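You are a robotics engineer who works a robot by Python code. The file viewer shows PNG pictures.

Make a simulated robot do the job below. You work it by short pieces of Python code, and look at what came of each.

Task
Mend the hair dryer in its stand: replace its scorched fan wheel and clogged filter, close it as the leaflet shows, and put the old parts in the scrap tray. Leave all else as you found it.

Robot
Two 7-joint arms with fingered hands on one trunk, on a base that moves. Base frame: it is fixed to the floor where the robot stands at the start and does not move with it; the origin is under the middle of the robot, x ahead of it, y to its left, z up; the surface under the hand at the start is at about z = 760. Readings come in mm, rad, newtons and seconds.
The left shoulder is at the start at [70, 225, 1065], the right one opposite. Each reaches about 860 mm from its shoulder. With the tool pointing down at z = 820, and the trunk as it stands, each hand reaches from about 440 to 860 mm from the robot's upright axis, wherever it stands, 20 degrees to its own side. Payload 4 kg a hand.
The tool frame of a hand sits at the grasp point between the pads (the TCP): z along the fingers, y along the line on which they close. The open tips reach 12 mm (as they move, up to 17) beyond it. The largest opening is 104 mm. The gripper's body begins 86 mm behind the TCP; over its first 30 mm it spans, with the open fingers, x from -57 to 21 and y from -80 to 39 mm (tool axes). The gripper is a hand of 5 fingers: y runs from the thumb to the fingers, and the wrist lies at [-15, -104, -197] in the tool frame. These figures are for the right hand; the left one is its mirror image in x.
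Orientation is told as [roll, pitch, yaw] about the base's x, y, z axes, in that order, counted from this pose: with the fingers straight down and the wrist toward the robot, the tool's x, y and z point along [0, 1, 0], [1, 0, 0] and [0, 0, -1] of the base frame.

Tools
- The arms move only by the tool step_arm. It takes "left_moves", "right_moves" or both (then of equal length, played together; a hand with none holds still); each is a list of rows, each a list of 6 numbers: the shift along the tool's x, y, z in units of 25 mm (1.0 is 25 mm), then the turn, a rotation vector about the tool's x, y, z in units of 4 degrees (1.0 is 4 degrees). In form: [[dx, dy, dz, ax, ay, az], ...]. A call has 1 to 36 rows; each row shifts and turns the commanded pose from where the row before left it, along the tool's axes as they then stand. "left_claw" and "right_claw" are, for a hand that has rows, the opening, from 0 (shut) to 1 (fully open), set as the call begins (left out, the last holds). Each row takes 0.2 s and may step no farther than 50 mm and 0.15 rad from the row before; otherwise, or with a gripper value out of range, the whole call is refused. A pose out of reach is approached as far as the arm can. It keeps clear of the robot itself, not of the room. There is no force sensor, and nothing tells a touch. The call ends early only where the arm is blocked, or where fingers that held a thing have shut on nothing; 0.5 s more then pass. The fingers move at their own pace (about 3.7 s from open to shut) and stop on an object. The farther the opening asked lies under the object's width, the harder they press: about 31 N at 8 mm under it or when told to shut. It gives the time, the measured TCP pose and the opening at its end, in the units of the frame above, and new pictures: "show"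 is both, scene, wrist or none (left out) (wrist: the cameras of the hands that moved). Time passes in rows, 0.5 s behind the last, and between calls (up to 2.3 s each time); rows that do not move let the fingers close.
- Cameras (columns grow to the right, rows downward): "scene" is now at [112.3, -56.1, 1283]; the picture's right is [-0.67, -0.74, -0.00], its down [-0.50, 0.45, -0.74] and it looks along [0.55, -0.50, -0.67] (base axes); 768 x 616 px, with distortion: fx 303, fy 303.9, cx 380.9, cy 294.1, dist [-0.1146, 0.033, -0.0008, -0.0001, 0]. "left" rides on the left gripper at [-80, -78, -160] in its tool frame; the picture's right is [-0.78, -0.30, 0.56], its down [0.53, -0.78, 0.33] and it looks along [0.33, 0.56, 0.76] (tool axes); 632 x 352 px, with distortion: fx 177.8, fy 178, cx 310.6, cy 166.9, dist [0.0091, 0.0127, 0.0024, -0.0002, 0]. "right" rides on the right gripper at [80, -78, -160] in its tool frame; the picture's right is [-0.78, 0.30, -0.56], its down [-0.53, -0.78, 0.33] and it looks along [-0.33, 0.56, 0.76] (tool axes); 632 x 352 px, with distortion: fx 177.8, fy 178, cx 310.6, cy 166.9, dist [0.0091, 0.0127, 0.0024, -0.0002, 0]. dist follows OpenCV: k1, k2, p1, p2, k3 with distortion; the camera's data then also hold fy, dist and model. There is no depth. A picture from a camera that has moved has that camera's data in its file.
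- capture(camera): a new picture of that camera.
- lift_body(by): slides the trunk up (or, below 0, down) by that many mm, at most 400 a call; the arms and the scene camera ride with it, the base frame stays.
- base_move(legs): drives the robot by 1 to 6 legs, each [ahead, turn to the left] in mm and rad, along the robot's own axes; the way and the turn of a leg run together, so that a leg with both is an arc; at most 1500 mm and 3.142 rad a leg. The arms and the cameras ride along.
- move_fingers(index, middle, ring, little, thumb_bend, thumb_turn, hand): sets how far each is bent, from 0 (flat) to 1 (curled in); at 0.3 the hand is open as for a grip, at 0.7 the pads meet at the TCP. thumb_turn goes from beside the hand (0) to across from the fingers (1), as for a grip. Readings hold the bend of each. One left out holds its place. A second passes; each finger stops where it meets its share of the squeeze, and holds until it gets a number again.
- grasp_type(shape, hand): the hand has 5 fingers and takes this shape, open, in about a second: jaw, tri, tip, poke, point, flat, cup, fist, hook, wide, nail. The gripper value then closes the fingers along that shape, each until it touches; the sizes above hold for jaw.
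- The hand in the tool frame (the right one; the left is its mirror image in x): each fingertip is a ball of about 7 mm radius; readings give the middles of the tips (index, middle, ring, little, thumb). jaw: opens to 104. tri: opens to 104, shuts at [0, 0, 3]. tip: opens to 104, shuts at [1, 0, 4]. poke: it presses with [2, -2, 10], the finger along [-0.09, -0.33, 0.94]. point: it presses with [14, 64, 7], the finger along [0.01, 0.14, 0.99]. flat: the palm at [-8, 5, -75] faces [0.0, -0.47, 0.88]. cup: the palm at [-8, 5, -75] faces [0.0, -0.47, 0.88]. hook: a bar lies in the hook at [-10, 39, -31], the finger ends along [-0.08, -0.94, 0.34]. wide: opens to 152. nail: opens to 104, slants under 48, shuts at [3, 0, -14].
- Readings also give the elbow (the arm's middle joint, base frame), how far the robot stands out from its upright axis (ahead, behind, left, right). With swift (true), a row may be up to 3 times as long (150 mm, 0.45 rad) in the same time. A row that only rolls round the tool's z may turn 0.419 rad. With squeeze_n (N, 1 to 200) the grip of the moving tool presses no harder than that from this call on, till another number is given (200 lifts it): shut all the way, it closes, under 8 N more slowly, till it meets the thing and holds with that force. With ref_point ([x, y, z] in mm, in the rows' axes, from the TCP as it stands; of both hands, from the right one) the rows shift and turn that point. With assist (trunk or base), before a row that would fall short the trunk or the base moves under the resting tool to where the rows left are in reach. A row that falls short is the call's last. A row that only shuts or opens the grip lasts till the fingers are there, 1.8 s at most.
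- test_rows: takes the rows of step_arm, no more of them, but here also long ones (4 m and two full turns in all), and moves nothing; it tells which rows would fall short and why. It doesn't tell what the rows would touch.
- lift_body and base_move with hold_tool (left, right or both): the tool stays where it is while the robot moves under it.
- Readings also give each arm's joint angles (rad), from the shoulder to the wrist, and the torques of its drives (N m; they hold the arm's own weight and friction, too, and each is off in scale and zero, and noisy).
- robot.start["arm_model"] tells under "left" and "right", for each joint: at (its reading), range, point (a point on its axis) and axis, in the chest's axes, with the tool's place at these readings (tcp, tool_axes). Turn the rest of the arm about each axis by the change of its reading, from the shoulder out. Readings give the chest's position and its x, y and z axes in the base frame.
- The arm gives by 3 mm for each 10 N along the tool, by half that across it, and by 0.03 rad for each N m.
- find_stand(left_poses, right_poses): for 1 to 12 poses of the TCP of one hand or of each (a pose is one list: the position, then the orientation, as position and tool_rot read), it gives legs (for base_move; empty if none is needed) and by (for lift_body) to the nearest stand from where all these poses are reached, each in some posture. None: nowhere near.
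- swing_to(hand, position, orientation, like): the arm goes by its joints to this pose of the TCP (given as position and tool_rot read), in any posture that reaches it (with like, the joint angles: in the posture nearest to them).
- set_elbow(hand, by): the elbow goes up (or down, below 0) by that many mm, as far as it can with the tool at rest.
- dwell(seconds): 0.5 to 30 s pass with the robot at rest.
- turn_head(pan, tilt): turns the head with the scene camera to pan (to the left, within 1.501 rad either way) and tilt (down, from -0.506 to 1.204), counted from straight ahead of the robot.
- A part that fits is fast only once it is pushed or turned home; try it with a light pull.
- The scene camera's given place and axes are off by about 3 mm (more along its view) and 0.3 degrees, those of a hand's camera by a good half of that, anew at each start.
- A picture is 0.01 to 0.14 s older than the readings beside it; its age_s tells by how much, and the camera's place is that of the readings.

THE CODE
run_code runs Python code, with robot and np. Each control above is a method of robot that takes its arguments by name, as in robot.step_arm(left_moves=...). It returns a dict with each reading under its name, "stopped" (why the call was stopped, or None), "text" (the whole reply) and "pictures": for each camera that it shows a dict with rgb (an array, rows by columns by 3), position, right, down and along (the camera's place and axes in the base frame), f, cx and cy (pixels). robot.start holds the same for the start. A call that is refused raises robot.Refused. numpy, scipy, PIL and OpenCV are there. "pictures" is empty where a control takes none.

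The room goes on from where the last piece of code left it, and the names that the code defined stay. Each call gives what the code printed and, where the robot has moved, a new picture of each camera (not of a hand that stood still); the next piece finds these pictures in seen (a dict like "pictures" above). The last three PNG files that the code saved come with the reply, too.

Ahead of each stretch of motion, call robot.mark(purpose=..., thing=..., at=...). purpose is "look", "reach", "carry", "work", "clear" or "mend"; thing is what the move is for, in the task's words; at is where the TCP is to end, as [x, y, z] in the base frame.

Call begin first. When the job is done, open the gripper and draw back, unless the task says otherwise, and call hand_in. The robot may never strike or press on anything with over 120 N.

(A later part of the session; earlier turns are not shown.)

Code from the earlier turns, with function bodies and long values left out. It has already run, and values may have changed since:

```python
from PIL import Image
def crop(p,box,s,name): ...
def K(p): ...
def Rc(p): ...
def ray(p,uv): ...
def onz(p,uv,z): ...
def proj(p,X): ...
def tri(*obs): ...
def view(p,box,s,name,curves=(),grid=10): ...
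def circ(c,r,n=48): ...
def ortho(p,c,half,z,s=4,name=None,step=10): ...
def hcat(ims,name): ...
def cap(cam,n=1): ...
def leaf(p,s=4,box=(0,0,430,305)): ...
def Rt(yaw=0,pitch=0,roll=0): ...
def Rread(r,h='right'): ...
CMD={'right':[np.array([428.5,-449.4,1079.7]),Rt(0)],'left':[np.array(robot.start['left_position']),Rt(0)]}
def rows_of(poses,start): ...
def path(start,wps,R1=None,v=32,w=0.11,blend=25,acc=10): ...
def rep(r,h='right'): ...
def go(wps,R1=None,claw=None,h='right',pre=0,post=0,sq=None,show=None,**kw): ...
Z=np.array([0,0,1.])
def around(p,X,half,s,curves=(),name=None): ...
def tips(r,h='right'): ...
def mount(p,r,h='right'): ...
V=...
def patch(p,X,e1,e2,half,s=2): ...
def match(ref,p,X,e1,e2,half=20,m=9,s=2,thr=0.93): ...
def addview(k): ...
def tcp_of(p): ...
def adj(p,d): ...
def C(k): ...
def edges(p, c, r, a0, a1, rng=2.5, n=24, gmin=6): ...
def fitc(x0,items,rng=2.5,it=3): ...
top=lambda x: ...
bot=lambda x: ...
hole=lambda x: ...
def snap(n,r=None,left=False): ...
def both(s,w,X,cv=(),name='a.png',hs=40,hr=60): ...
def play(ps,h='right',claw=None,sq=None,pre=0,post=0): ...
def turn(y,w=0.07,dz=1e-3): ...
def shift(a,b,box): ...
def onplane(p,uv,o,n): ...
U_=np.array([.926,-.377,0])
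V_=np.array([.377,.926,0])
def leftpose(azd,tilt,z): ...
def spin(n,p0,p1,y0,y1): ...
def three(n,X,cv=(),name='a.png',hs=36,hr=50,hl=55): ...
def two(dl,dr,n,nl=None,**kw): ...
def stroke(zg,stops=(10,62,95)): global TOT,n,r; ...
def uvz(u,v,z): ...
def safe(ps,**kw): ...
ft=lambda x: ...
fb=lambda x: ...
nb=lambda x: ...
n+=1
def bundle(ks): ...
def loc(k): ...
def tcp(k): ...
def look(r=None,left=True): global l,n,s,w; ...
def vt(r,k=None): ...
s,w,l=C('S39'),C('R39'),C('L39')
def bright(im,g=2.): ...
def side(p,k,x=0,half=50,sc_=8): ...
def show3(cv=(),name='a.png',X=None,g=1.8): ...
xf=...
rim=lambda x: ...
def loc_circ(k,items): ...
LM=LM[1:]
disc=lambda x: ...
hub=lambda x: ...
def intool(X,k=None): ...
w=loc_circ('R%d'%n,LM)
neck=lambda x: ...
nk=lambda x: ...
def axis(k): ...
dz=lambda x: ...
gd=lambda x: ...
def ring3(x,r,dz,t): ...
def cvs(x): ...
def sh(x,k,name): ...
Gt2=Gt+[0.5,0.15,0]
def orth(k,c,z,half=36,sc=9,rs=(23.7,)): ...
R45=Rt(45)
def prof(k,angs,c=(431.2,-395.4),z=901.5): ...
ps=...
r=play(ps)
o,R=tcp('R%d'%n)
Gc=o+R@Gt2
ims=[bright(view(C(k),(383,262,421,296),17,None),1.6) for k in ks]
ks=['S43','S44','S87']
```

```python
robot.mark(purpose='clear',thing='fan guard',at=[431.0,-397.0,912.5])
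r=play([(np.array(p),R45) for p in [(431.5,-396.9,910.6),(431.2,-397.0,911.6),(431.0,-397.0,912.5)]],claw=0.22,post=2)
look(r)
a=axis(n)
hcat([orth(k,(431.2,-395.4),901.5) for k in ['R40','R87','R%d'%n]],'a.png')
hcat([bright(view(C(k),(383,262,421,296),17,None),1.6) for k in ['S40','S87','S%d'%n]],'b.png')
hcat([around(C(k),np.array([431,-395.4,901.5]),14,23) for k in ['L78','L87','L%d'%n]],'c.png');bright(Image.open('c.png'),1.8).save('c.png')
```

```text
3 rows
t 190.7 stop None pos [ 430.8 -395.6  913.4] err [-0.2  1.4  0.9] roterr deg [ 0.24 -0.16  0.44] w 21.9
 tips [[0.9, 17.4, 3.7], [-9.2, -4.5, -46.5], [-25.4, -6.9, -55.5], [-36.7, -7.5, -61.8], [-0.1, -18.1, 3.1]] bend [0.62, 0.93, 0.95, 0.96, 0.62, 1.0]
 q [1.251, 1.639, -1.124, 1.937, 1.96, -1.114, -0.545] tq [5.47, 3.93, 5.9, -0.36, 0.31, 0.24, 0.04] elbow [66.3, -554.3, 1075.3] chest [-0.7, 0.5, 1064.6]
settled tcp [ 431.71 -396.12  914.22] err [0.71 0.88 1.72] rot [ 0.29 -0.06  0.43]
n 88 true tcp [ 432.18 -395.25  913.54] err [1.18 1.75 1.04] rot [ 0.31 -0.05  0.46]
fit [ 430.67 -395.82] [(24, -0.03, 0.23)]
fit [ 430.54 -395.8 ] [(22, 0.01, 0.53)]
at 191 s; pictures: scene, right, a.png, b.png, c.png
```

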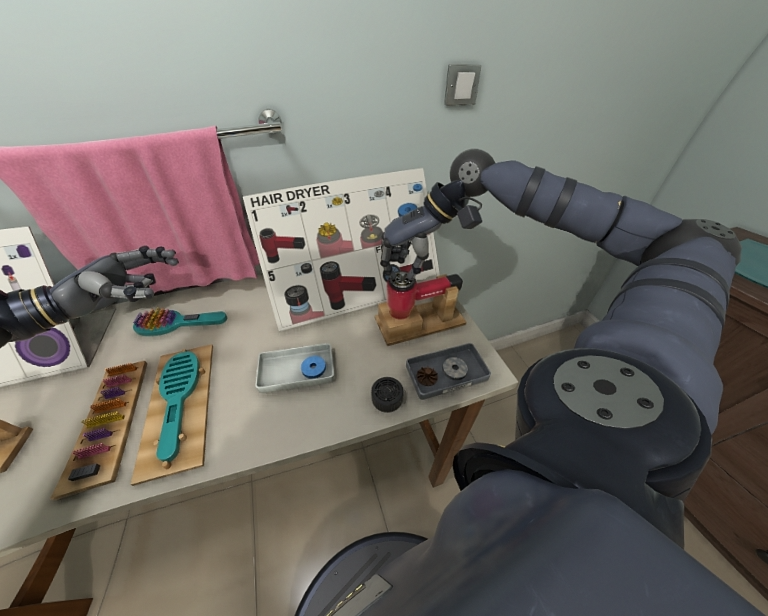

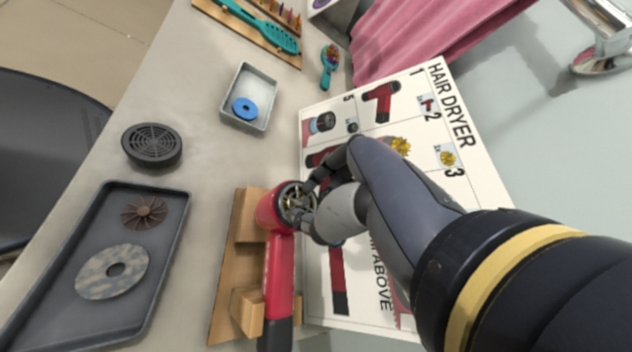

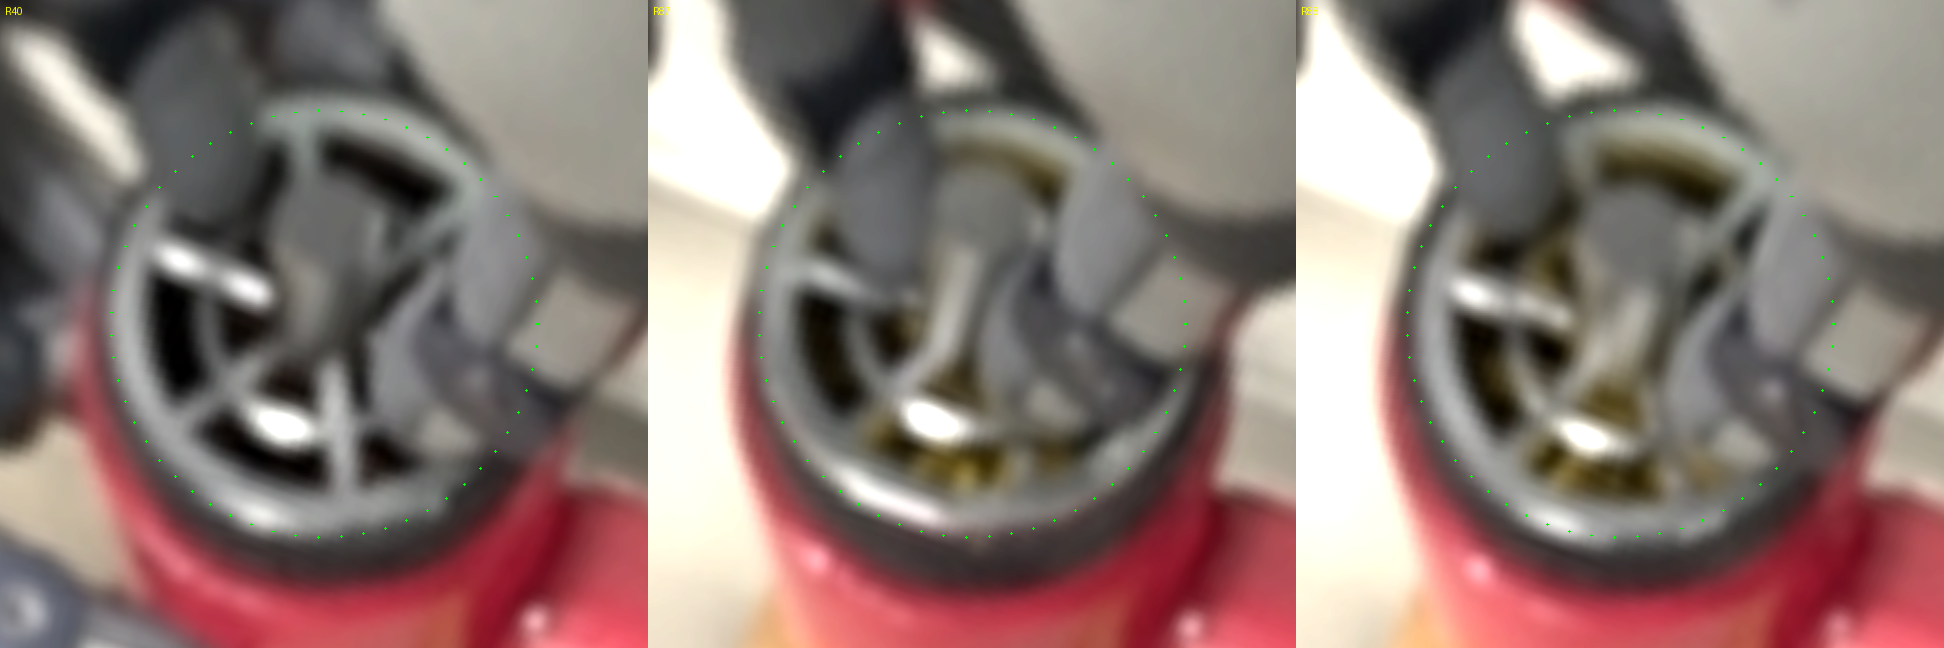

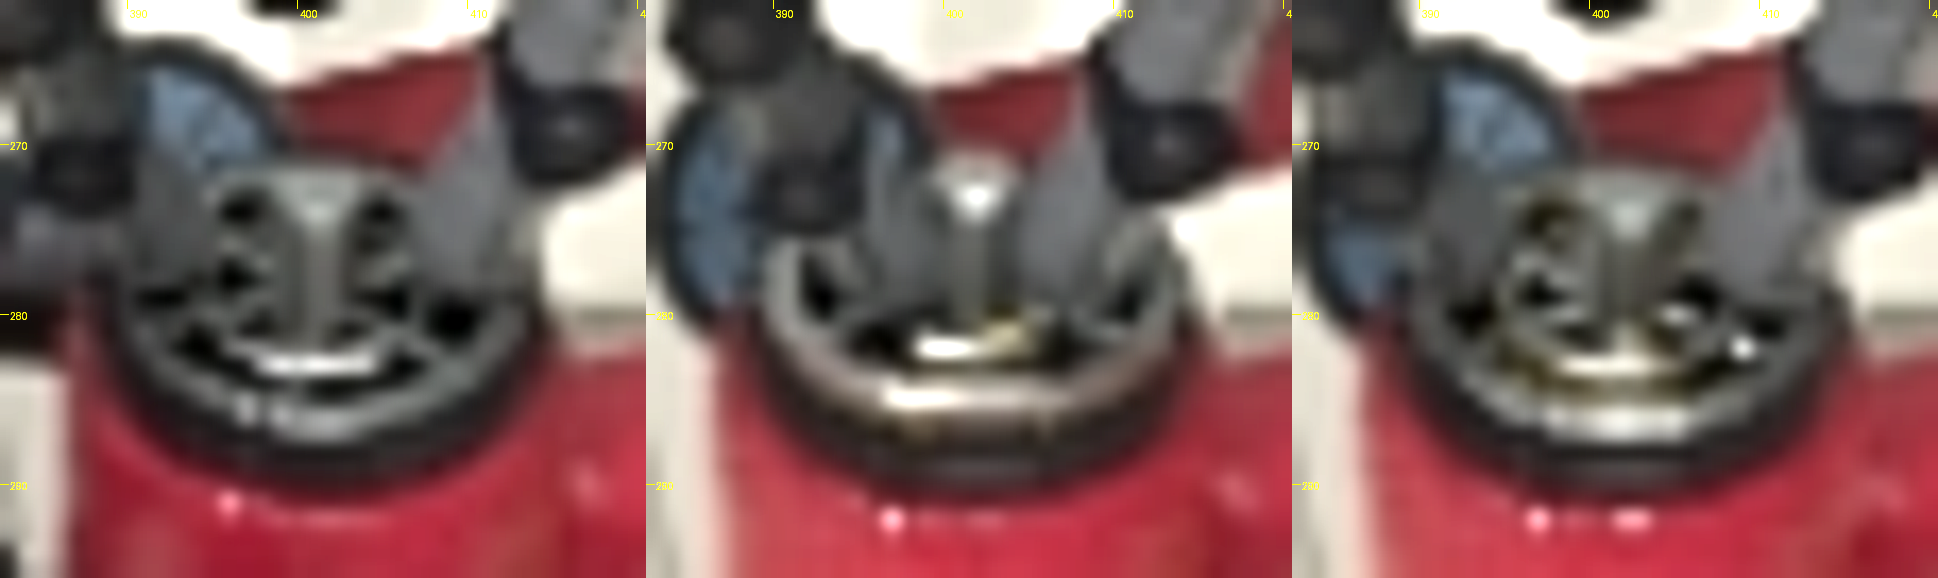

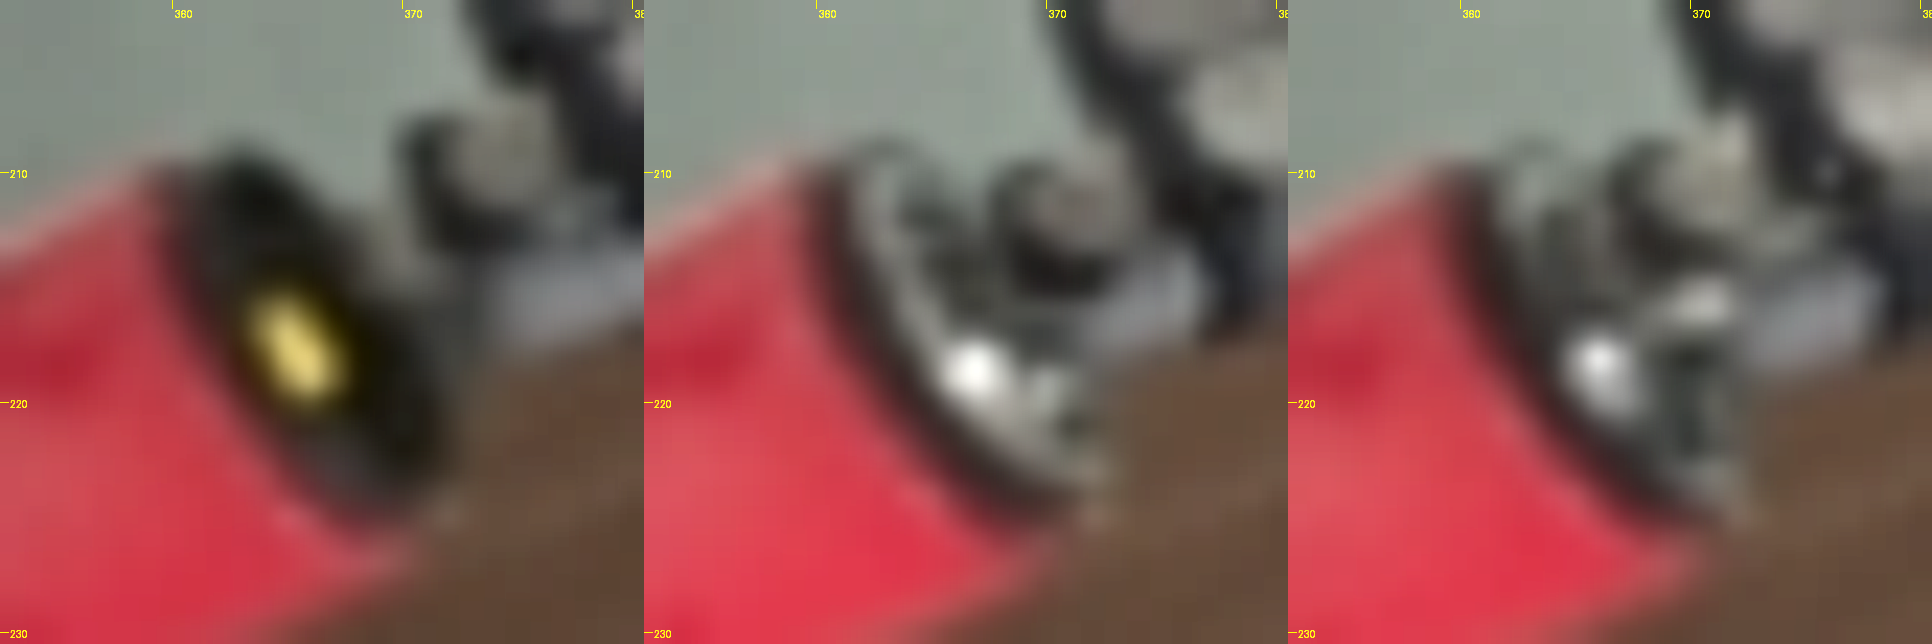

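```python
print(U_,V_,xf)
PF=np.array([xf[0],xf[1],0])
ps=path(CMD['right'],[np.array([431,-397,950.]),np.array([440,-300,935.]),PF+[-0.5,-1.5,850],PF+[-0.5,-1.5,812]],Rt(19),v=32,w=0.11,blend=30,acc=8)
for p,R in ps: print(p)
print(robot.test_rows(right_moves=rows_of(ps,CMD['right']))['text'][:400])
hcat([ortho(s,xf[:2],60,786,7),ortho(w,xf[:2],60,786,7)],'a.png')
hcat([ortho(s,xf[:2],60,765.5,7),ortho(w,xf[:2],60,765.5,7)],'b.png')
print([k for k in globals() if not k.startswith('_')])
print(V['R36'][2].keys() if isinstance(V['R36'][2],dict) else type(V['R36'][2]))
```

```text
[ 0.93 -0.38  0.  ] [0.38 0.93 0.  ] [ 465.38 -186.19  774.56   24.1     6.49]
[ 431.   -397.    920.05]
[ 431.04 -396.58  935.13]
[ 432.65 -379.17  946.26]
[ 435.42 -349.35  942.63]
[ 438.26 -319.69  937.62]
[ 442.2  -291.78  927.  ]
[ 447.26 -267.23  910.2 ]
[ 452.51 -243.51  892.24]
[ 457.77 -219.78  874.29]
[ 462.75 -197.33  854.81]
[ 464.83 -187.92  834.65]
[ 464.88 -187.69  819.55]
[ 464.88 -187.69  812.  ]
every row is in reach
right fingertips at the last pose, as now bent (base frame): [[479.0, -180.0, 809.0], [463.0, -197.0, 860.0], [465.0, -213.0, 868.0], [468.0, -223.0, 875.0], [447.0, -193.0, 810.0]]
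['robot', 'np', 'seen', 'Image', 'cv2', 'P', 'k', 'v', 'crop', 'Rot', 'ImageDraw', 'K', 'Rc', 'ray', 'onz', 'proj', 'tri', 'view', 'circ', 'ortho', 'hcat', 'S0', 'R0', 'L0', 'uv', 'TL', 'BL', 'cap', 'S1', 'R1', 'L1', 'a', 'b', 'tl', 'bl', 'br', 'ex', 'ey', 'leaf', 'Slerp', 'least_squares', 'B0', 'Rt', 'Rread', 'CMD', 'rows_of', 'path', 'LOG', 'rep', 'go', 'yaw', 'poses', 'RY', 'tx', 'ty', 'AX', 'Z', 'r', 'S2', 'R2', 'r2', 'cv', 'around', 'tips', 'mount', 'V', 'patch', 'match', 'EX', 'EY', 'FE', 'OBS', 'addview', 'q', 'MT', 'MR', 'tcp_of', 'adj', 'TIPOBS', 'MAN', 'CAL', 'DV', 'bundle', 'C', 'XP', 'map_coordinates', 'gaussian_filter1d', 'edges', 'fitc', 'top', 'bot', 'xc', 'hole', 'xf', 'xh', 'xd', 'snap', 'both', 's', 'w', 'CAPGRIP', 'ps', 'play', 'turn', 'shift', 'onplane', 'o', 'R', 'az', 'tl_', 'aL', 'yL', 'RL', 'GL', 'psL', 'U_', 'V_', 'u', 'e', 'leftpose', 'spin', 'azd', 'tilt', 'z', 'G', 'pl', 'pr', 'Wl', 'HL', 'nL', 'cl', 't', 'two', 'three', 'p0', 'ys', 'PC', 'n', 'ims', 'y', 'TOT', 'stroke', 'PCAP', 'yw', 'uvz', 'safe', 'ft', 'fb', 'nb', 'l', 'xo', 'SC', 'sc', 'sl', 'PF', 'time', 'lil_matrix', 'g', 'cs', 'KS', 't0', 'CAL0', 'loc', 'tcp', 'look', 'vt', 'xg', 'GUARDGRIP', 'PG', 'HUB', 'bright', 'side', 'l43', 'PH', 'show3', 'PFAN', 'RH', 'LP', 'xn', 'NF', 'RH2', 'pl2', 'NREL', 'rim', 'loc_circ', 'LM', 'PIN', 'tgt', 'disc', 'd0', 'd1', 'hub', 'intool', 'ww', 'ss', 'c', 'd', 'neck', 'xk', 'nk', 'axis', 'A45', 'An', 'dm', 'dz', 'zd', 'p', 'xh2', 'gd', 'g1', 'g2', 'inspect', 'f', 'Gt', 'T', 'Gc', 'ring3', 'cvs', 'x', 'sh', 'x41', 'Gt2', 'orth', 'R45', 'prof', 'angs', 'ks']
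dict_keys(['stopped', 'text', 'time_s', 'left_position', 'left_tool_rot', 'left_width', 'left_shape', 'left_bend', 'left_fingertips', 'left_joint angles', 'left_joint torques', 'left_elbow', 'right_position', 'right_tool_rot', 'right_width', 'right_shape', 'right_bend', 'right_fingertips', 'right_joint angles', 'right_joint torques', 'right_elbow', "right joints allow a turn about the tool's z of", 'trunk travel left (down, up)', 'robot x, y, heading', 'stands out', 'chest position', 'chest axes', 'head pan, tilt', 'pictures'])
at 191 s; pictures: scene, a.png, b.png
```

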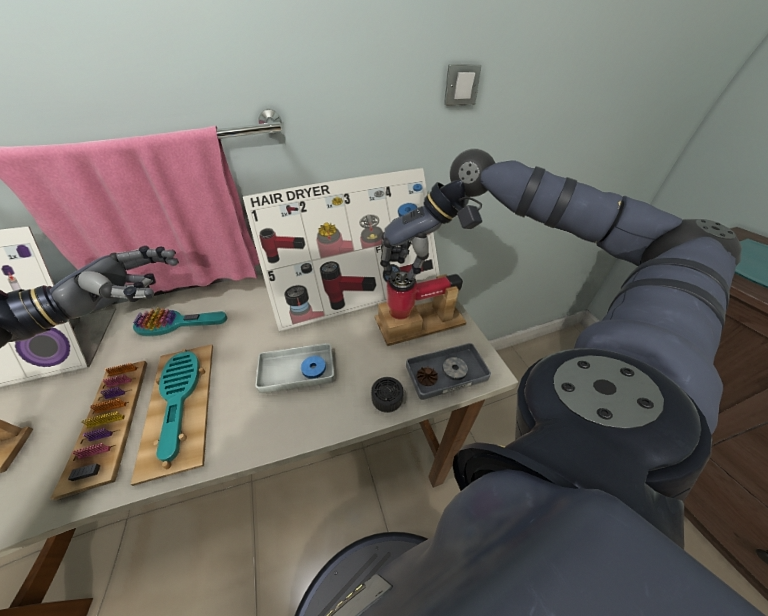

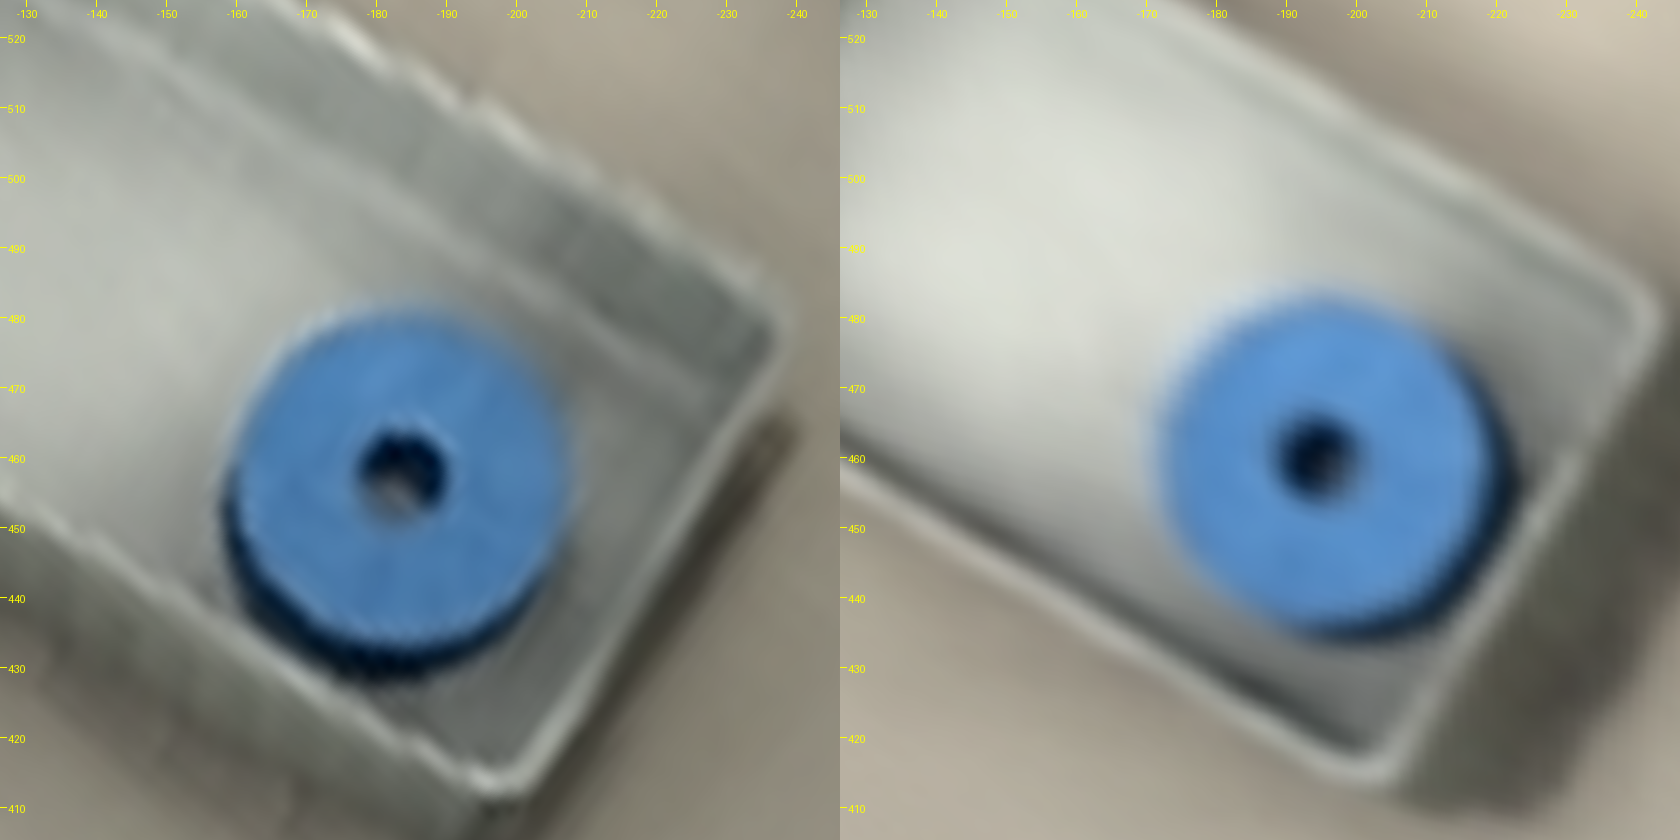

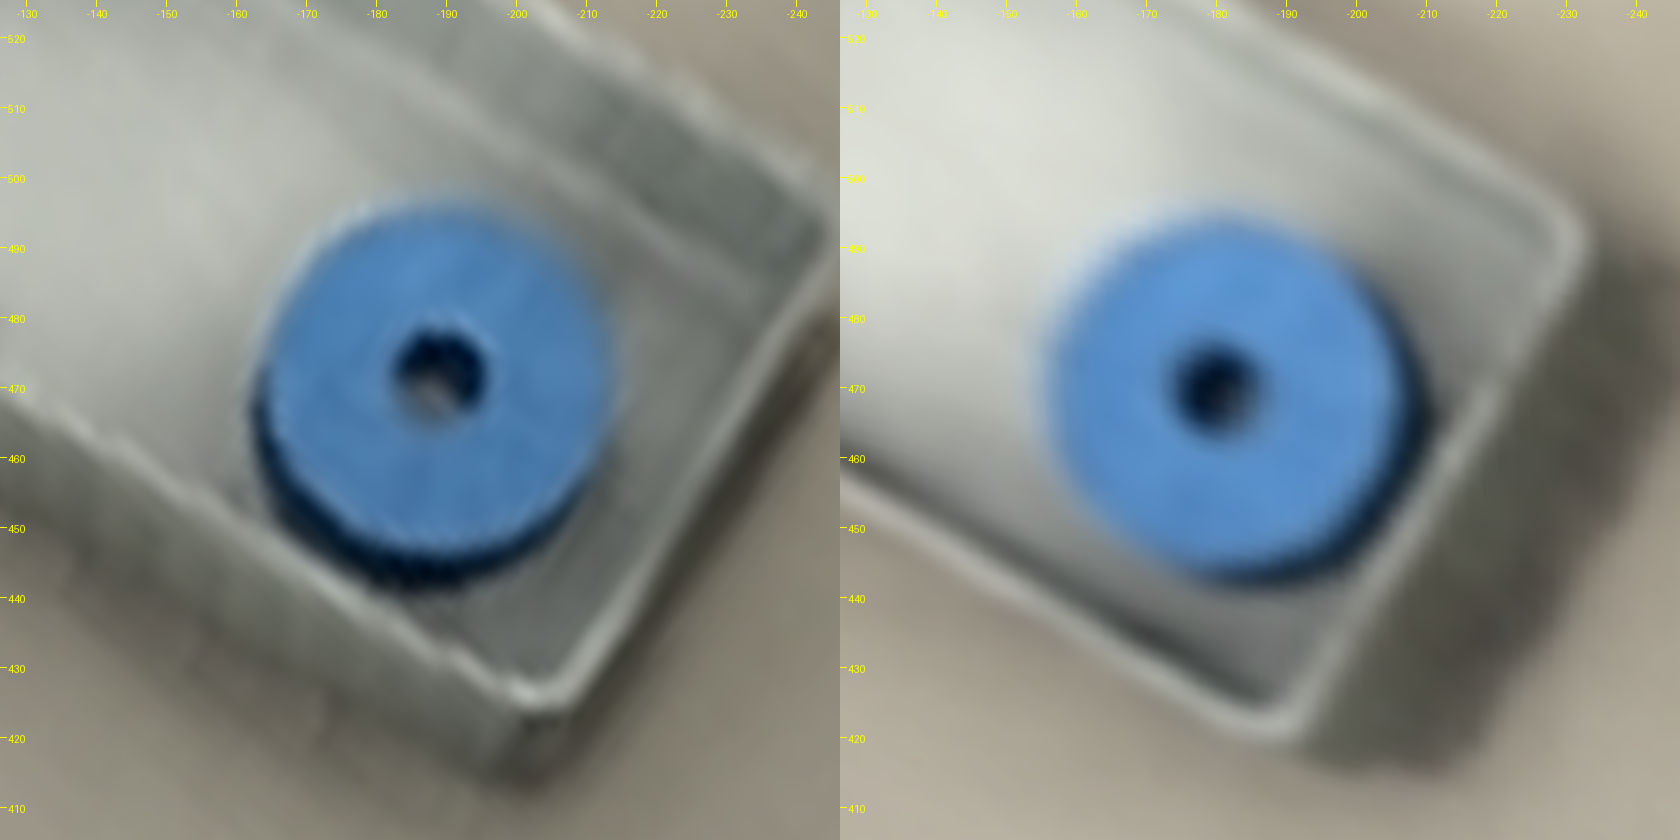

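```python
for i in range(30,39):
    r_=V['R%d'%i][2]
    if isinstance(r_,dict): print(i,r_['right_shape'],r_['right_width'],np.array(r_['right_fingertips'])[[0,1,4]].tolist(),r_['right_position'])
A=np.array([417.5,-199.]);e1=np.array([.516,.857]);e2=np.array([.857,-.516])
tp=np.array(V['R36'][2]['right_fingertips'])[[0,1,4]]
for yaw_ in [10,15,20,25,30]:
    for op in [0,4]:
        t_=tp+np.outer([1,1,-1],[0,op,0]);X=(t_@Rt(yaw_).T)[:,:2]+xf[:2]-A
        print(yaw_,op,'end',(X@e1-7).round(1),'s1',(X@e2-7).round(1),'s2',(73.4-X@e2-7).round(1))
hcat([bright(view(C(k),(365,235,440,300),9,None),1.4) for k in ['S35','S36','S37']],'a.png')
```

```text
30 tri 45.5 [[9.3, 30.9, 4.3], [-8.7, 31.9, 3.7], [2.5, -34.6, 3.0]] [432.5, -394.4, 915.2]
31 tri 47.4 [[8.8, 33.3, 4.1], [-9.5, 34.1, 3.4], [0.9, -32.6, 2.8]] [431.4, -392.3, 919.0]
32 tri 47.4 [[8.8, 33.3, 4.1], [-9.5, 34.1, 3.4], [0.9, -33.5, 2.8]] [430.8, -394.8, 958.2]
33 tri 46.7 [[8.8, 33.3, 4.1], [-7.5, 33.4, 4.5], [0.1, -32.4, 2.8]] [317.6, -256.2, 783.1]
34 tri 46.8 [[8.8, 33.3, 4.1], [-7.5, 33.4, 4.5], [0.1, -32.4, 2.8]] [316.3, -255.9, 775.3]
35 tri 65.5 [[8.7, 38.9, 3.6], [-7.5, 38.3, 4.1], [-0.2, -39.9, 2.7]] [430.7, -394.4, 936.4]
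36 tri 42.5 [[8.3, 28.0, 4.2], [-9.0, 26.7, 3.7], [0.1, -29.1, 3.9]] [432.2, -396.8, 911.4]
37 tri 41.3 [[9.7, 26.9, 3.8], [-8.0, 27.0, 3.2], [-0.2, -30.4, 3.0]] [433.0, -395.3, 937.1]
38 tri 41.3 [[9.7, 26.9, 3.8], [-8.0, 27.0, 3.2], [-0.2, -30.4, 3.0]] [271.2, -394.8, 777.0]
10 0 end [53.3 39.4  9.6] s1 [43.1 53.5  5.4] s2 [16.3  5.9 54. ]
10 4 end [56.  42.1  7. ] s1 [46.1 56.5  2.4] s2 [13.3  2.9 57. ]
15 0 end [54.6 41.7  7.8] s1 [40.9 52.4  7.1] s2 [18.5  7.  52.3]
15 4 end [57.5 44.5  4.9] s1 [43.7 55.2  4.4] s2 [15.7  4.2 55. ]
20 0 end [55.7 43.8  6.1] s1 [38.6 51.2  9. ] s2 [20.8  8.2 50.4]
20 4 end [58.8 46.9  3. ] s1 [41.1 53.7  6.5] s2 [18.3  5.7 52.9]
25 0 end [56.6 45.8  4.6] s1 [36.2 49.8 11.1] s2 [23.2  9.6 48.3]
25 4 end [59.9 49.1  1.3] s1 [38.4 52.   8.8] s2 [21.   7.4 50.6]
30 0 end [57.2 47.7  3.3] s1 [33.7 48.2 13.2] s2 [25.7 11.2 46.2]
30 4 end [60.7 51.2 -0.2] s1 [35.7 50.2 11.3] s2 [23.7  9.2 48.1]
at 191 s; pictures: none, as the robot has not moved
```

```python
robot.mark(purpose='reach',thing='new filter',at=[465.4,-186.2,777.])
ps=path(CMD['right'],[np.array([431,-397,950.]),np.array([440,-300,935.]),PF+[-0.5,-1.5,850],PF+[-0.5,-1.5,815]],Rt(16),v=32,w=0.11,blend=30,acc=8)
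r=safe(ps,claw=0.51)
r=robot.grasp_type(shape='tri',hand='right')
r=go([PF+[-0.5,-1.5,798]],claw=0.51,v=2.2,acc=1)
look(r,False);w=loc_circ('R%d'%n,LM)
print(vt(r),intool(xf[:3]))
both(s,w,xf[:3],[circ(xf[:3],24.1,40),vt(r)],'a.png',45,60)
```

```text
13 rows
t 193.7 stop None pos [ 463.  -186.2  815.3] err [-1.88  1.49  0.3 ] roterr deg [-0.31  0.03  0.16] w 53.6
 tips [[0.4, 33.5, 3.4], [-9.2, -4.5, -46.5], [-25.4, -6.9, -55.5], [-36.7, -7.5, -61.8], [-0.1, -34.0, 2.8]] bend [0.49, 0.93, 0.95, 0.96, 0.49, 1.0]
 q [1.155, 1.082, -1.295, 2.29, 0.843, -1.234, 0.967] tq [10.41, 3.0, 5.69, 1.6, -0.7, 0.43, 0.01] elbow [228.1, -507.4, 1002.2] chest [-0.7, 0.5, 1064.8]
9 rows
t 196.8 stop None pos [ 463.9 -188.7  797.1] err [-0.98 -1.01 -0.9 ] roterr deg [-0.27  0.1   0.22] w 53.2
 tips [[7.4, 34.6, 4.1], [-9.1, 33.0, 4.1], [-24.5, -7.6, -54.9], [-36.7, -7.5, -61.8], [-0.2, -34.1, 2.9]] bend [0.49, 0.5, 0.95, 0.96, 0.5, 1.0]
 q [1.115, 1.08, -1.312, 2.274, 0.794, -1.203, 0.972] tq [10.15, 3.53, 5.42, 1.78, -0.68, 0.47, 0.04] elbow [226.7, -506.3, 994.6] chest [-0.6, 0.5, 1064.8]
settled tcp [ 465.69 -187.95  799.38] err [ 0.81 -0.26  1.38] rot [-0.28 -0.06  0.28]
n 89 true tcp [ 465.19 -187.67  799.75] err [0.31 0.02 1.75] rot [-0.31  0.01  0.27]
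circ tcp [ 466.03 -187.06  798.53] err [1.15 0.63 0.53]
[[ 497.17 -170.27  794.39]
 [ 500.27 -186.56  794.46]
 [ 465.56 -212.47  853.55]
 [ 469.07 -224.12  860.5 ]
 [ 433.36 -196.83  795.65]] [ 1.13 -0.38 23.97]
at 197 s; pictures: scene, right, a.png
```

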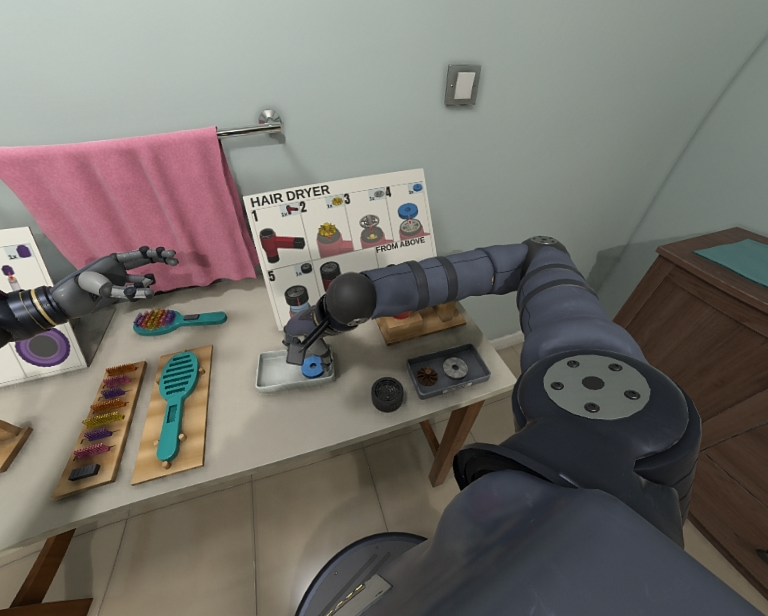

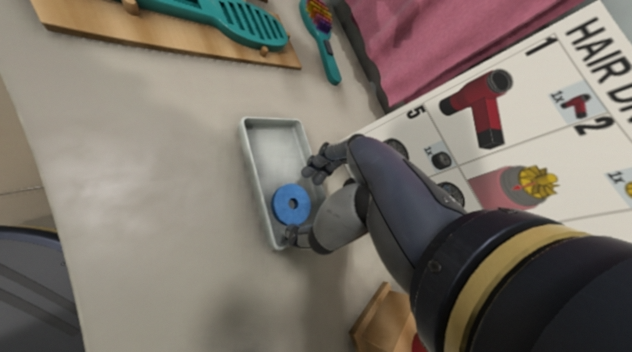

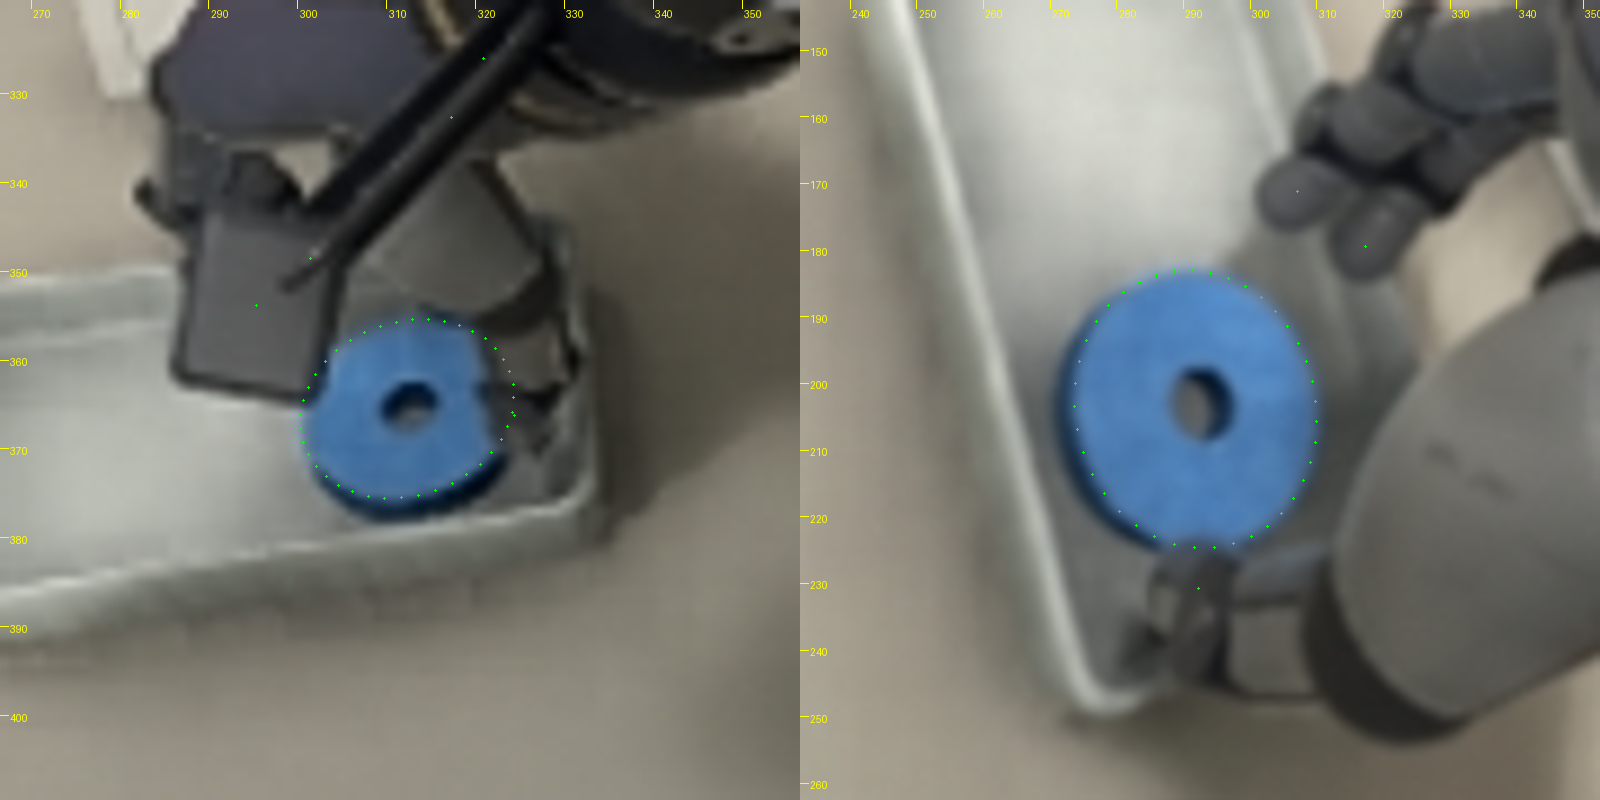

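```python
d=Rt(16)@np.array([1.2,-0.7,0]);PFc=CMD['right'][0]*[1,1,0]+d
r=go([PFc+790*Z,PFc+776.2*Z],v=7,acc=3.5,blend=3)
look(r,False);w=loc_circ('R%d'%n,LM)
print(vt(r),intool(xf[:3]))
both(s,w,xf[:3],[circ(xf[:3],24.1,40),vt(r)],'a.png',45,60)
if intool(xf[:3])[2]<4.0:
    r=go(None,claw=0.25,sq=9,post=1)
    look(r,False)
    both(s,w,xf[:3],[circ(xf[:3],24.1,40),vt(r)],'b.png',45,60)
```

```text
5 rows
t 198.1 stop None pos [ 462.7 -187.   775.8] err [-1.18 -0.27 -0.4 ] roterr deg [-0.18  0.01  0.27] w 52.9
 tips [[7.4, 34.6, 4.1], [-9.1, 33.0, 4.1], [-24.5, -7.6, -54.9], [-36.7, -7.5, -61.8], [-0.2, -34.1, 2.9]] bend [0.49, 0.5, 0.95, 0.96, 0.5, 1.0]
 q [1.065, 1.072, -1.335, 2.258, 0.724, -1.169, 0.99] tq [10.1, 3.16, 5.64, 1.95, -0.64, 0.44, 0.05] elbow [227.1, -503.4, 982.0] chest [-0.7, 0.5, 1064.8]
settled tcp [ 463.01 -186.37  776.68] err [-0.87  0.36  0.48] rot [-0.22 -0.09  0.3 ]
n 90 true tcp [ 463.8  -186.24  777.66] err [-0.08  0.49  1.46] rot [-0.34 -0.06  0.36]
circ tcp [ 463.71 -184.99  778.12] err [-0.17  1.74  1.92]
[[ 494.85 -168.19  774.  ]
 [ 497.94 -184.48  774.08]
 [ 463.19 -210.42  833.12]
 [ 466.7  -222.07  840.07]
 [ 431.04 -194.77  775.19]] [-1.61  1.27  3.56]
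1 rows
t 199.2 stop None pos [ 462.8 -187.   775.9] err [-1.08 -0.27 -0.3 ] roterr deg [-0.18  0.01  0.27] w 42.4
 tips [[9.3, 28.5, 3.5], [-8.3, 29.1, 3.2], [-25.2, -6.8, -61.1], [-36.3, -8.4, -66.1], [0.1, -28.8, 2.6]] bend [0.54, 0.54, 0.98, 0.99, 0.54, 1.0]
 q [1.065, 1.072, -1.333, 2.258, 0.724, -1.169, 0.99] tq [10.28, 3.43, 5.69, 2.18, -0.57, 0.3, 0.0] elbow [227.1, -503.4, 982.0] chest [-0.6, 0.5, 1064.8]
settled tcp [ 463.06 -186.33  776.74] err [-0.81  0.4   0.54] rot [-0.2  -0.08  0.28]
n 91 true tcp [ 463.7  -186.3   777.25] err [-0.18  0.43  1.05] rot [-0.31 -0.02  0.35]
at 199 s; pictures: scene, right, a.png, b.png
```

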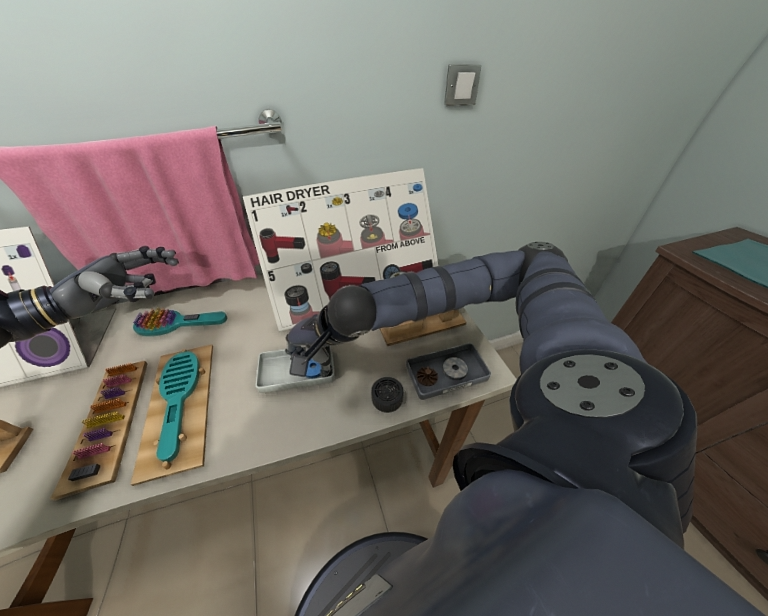

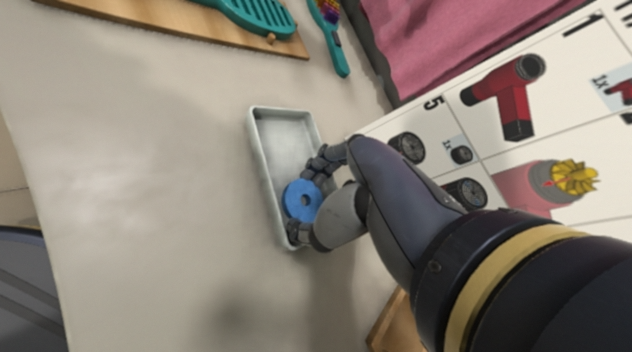

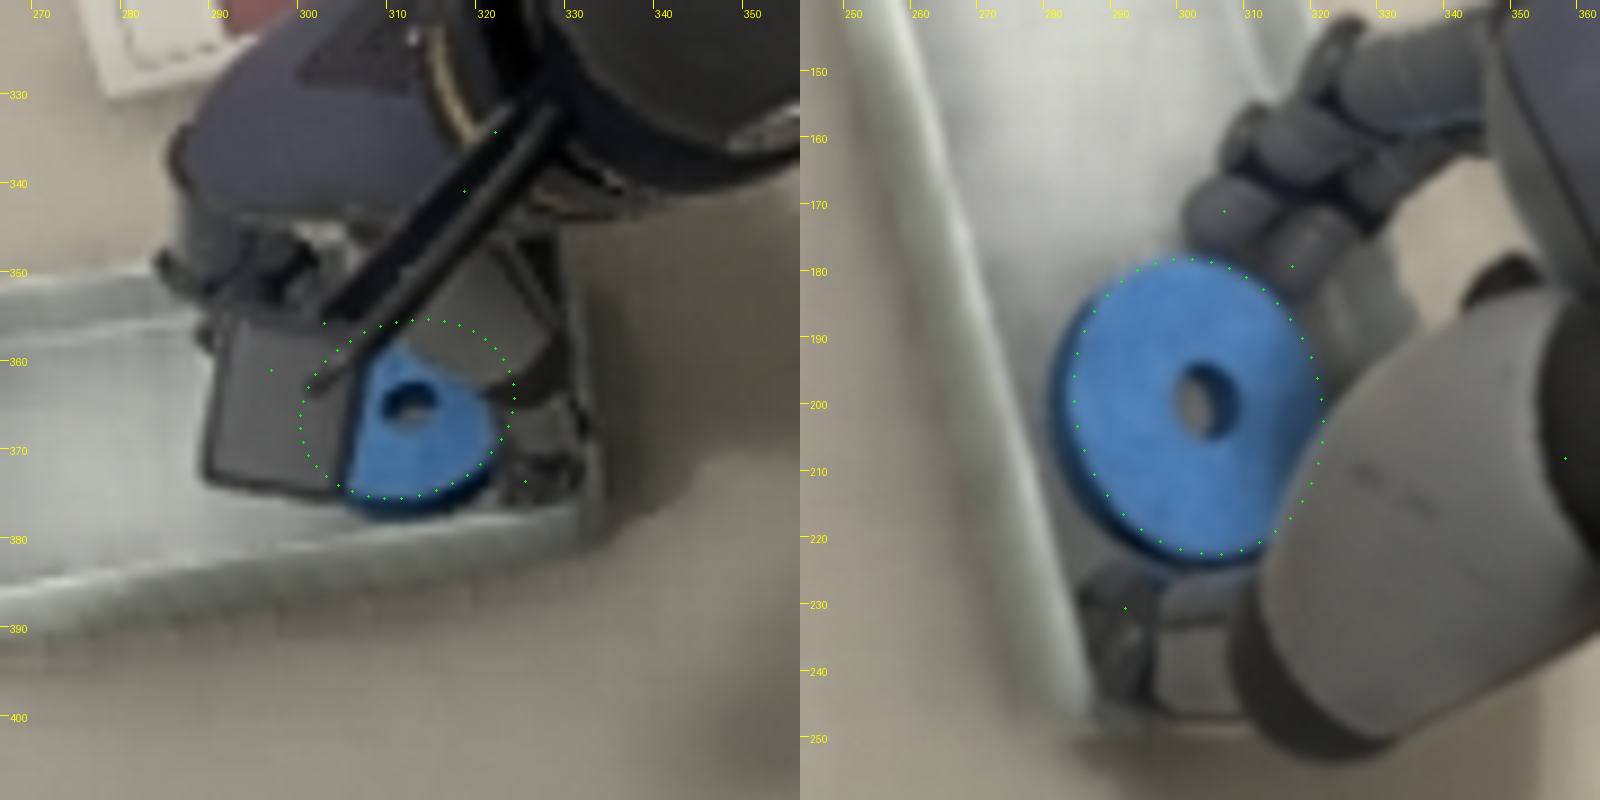

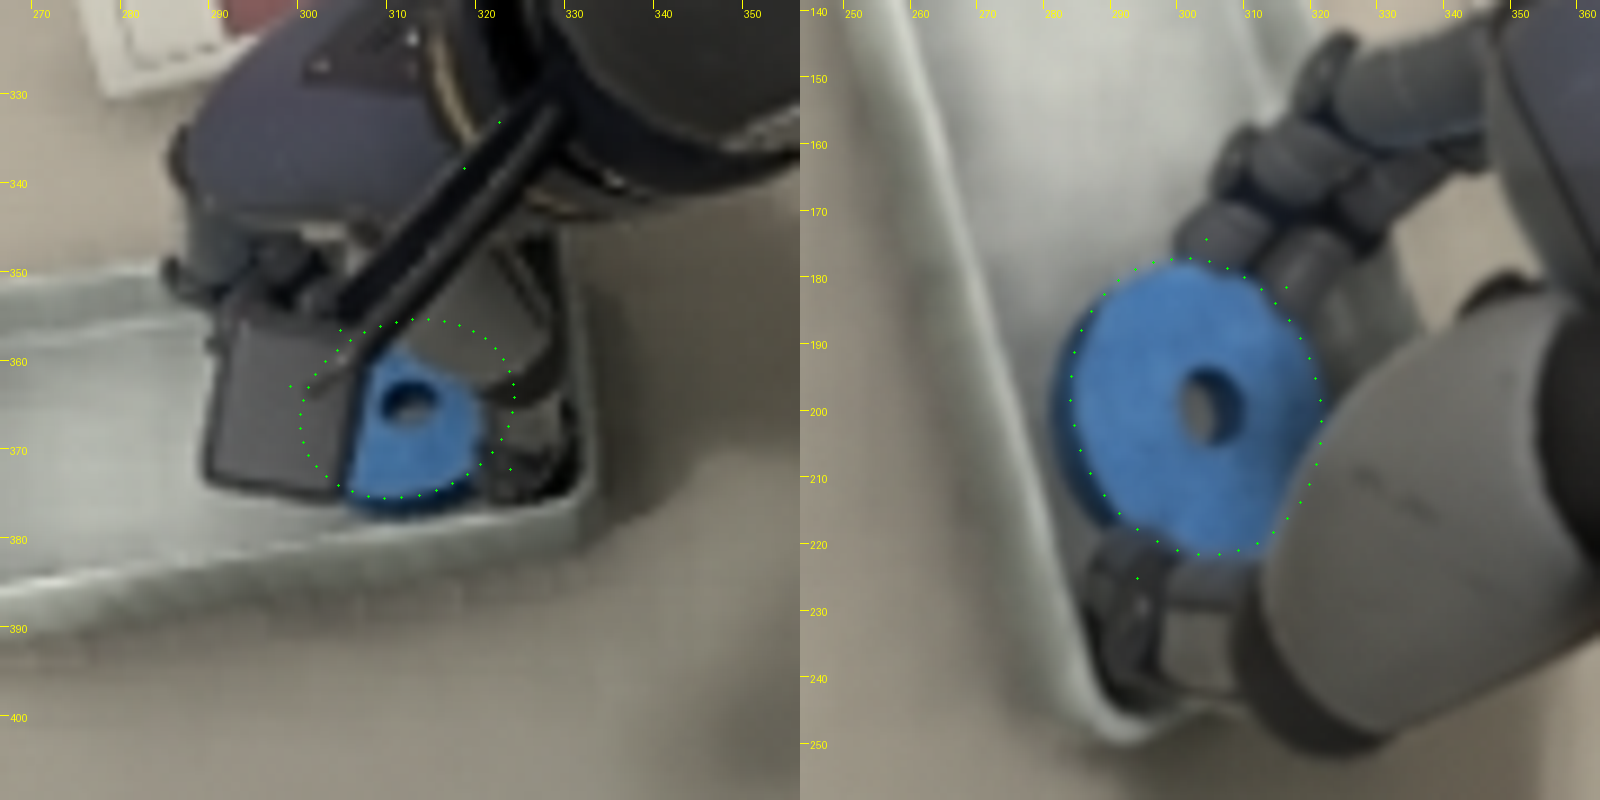

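```python
robot.mark(purpose='carry',thing='new filter',at=[430.7,-396.5,913.])
r=go([PFc+797*Z],v=7,acc=3)
look(r,False)
o,R=tcp('R%d'%n);Ft=np.array([-1.2,0.6,3.0]);Fc=o+R@Ft
both(s,w,Fc,[circ(Fc,24.1,40),vt(r)],'a.png',45,60)
hcat([view(C(k),(270,165,340,240),9,None) for k in ['R37','R91','R%d'%n]],'b.png')
```

```text
5 rows
t 200.5 stop None pos [ 462.1 -186.3  796.8] err [-1.78  0.43 -0.2 ] roterr deg [-0.17 -0.05  0.27] w 41.7
 tips [[8.6, 26.9, 4.1], [-8.2, 27.5, 4.6], [-25.2, -3.8, -65.3], [-37.1, -6.7, -69.8], [0.1, -28.8, 2.6]] bend [0.54, 0.54, 1.0, 1.0, 0.54, 1.0]
 q [1.103, 1.075, -1.306, 2.279, 0.784, -1.208, 0.976] tq [11.26, 2.84, 5.81, 1.69, -0.49, 0.25, -0.01] elbow [227.0, -505.2, 993.8] chest [-0.6, 0.5, 1064.8]
settled tcp [ 463.95 -186.55  798.76] err [0.07 0.18 1.76] rot [-0.22 -0.14  0.31]
n 92 true tcp [ 463.33 -185.7   798.02] err [-0.55  1.03  1.02] rot [-0.25  0.03  0.34]
at 201 s; pictures: scene, right, a.png, b.png
```

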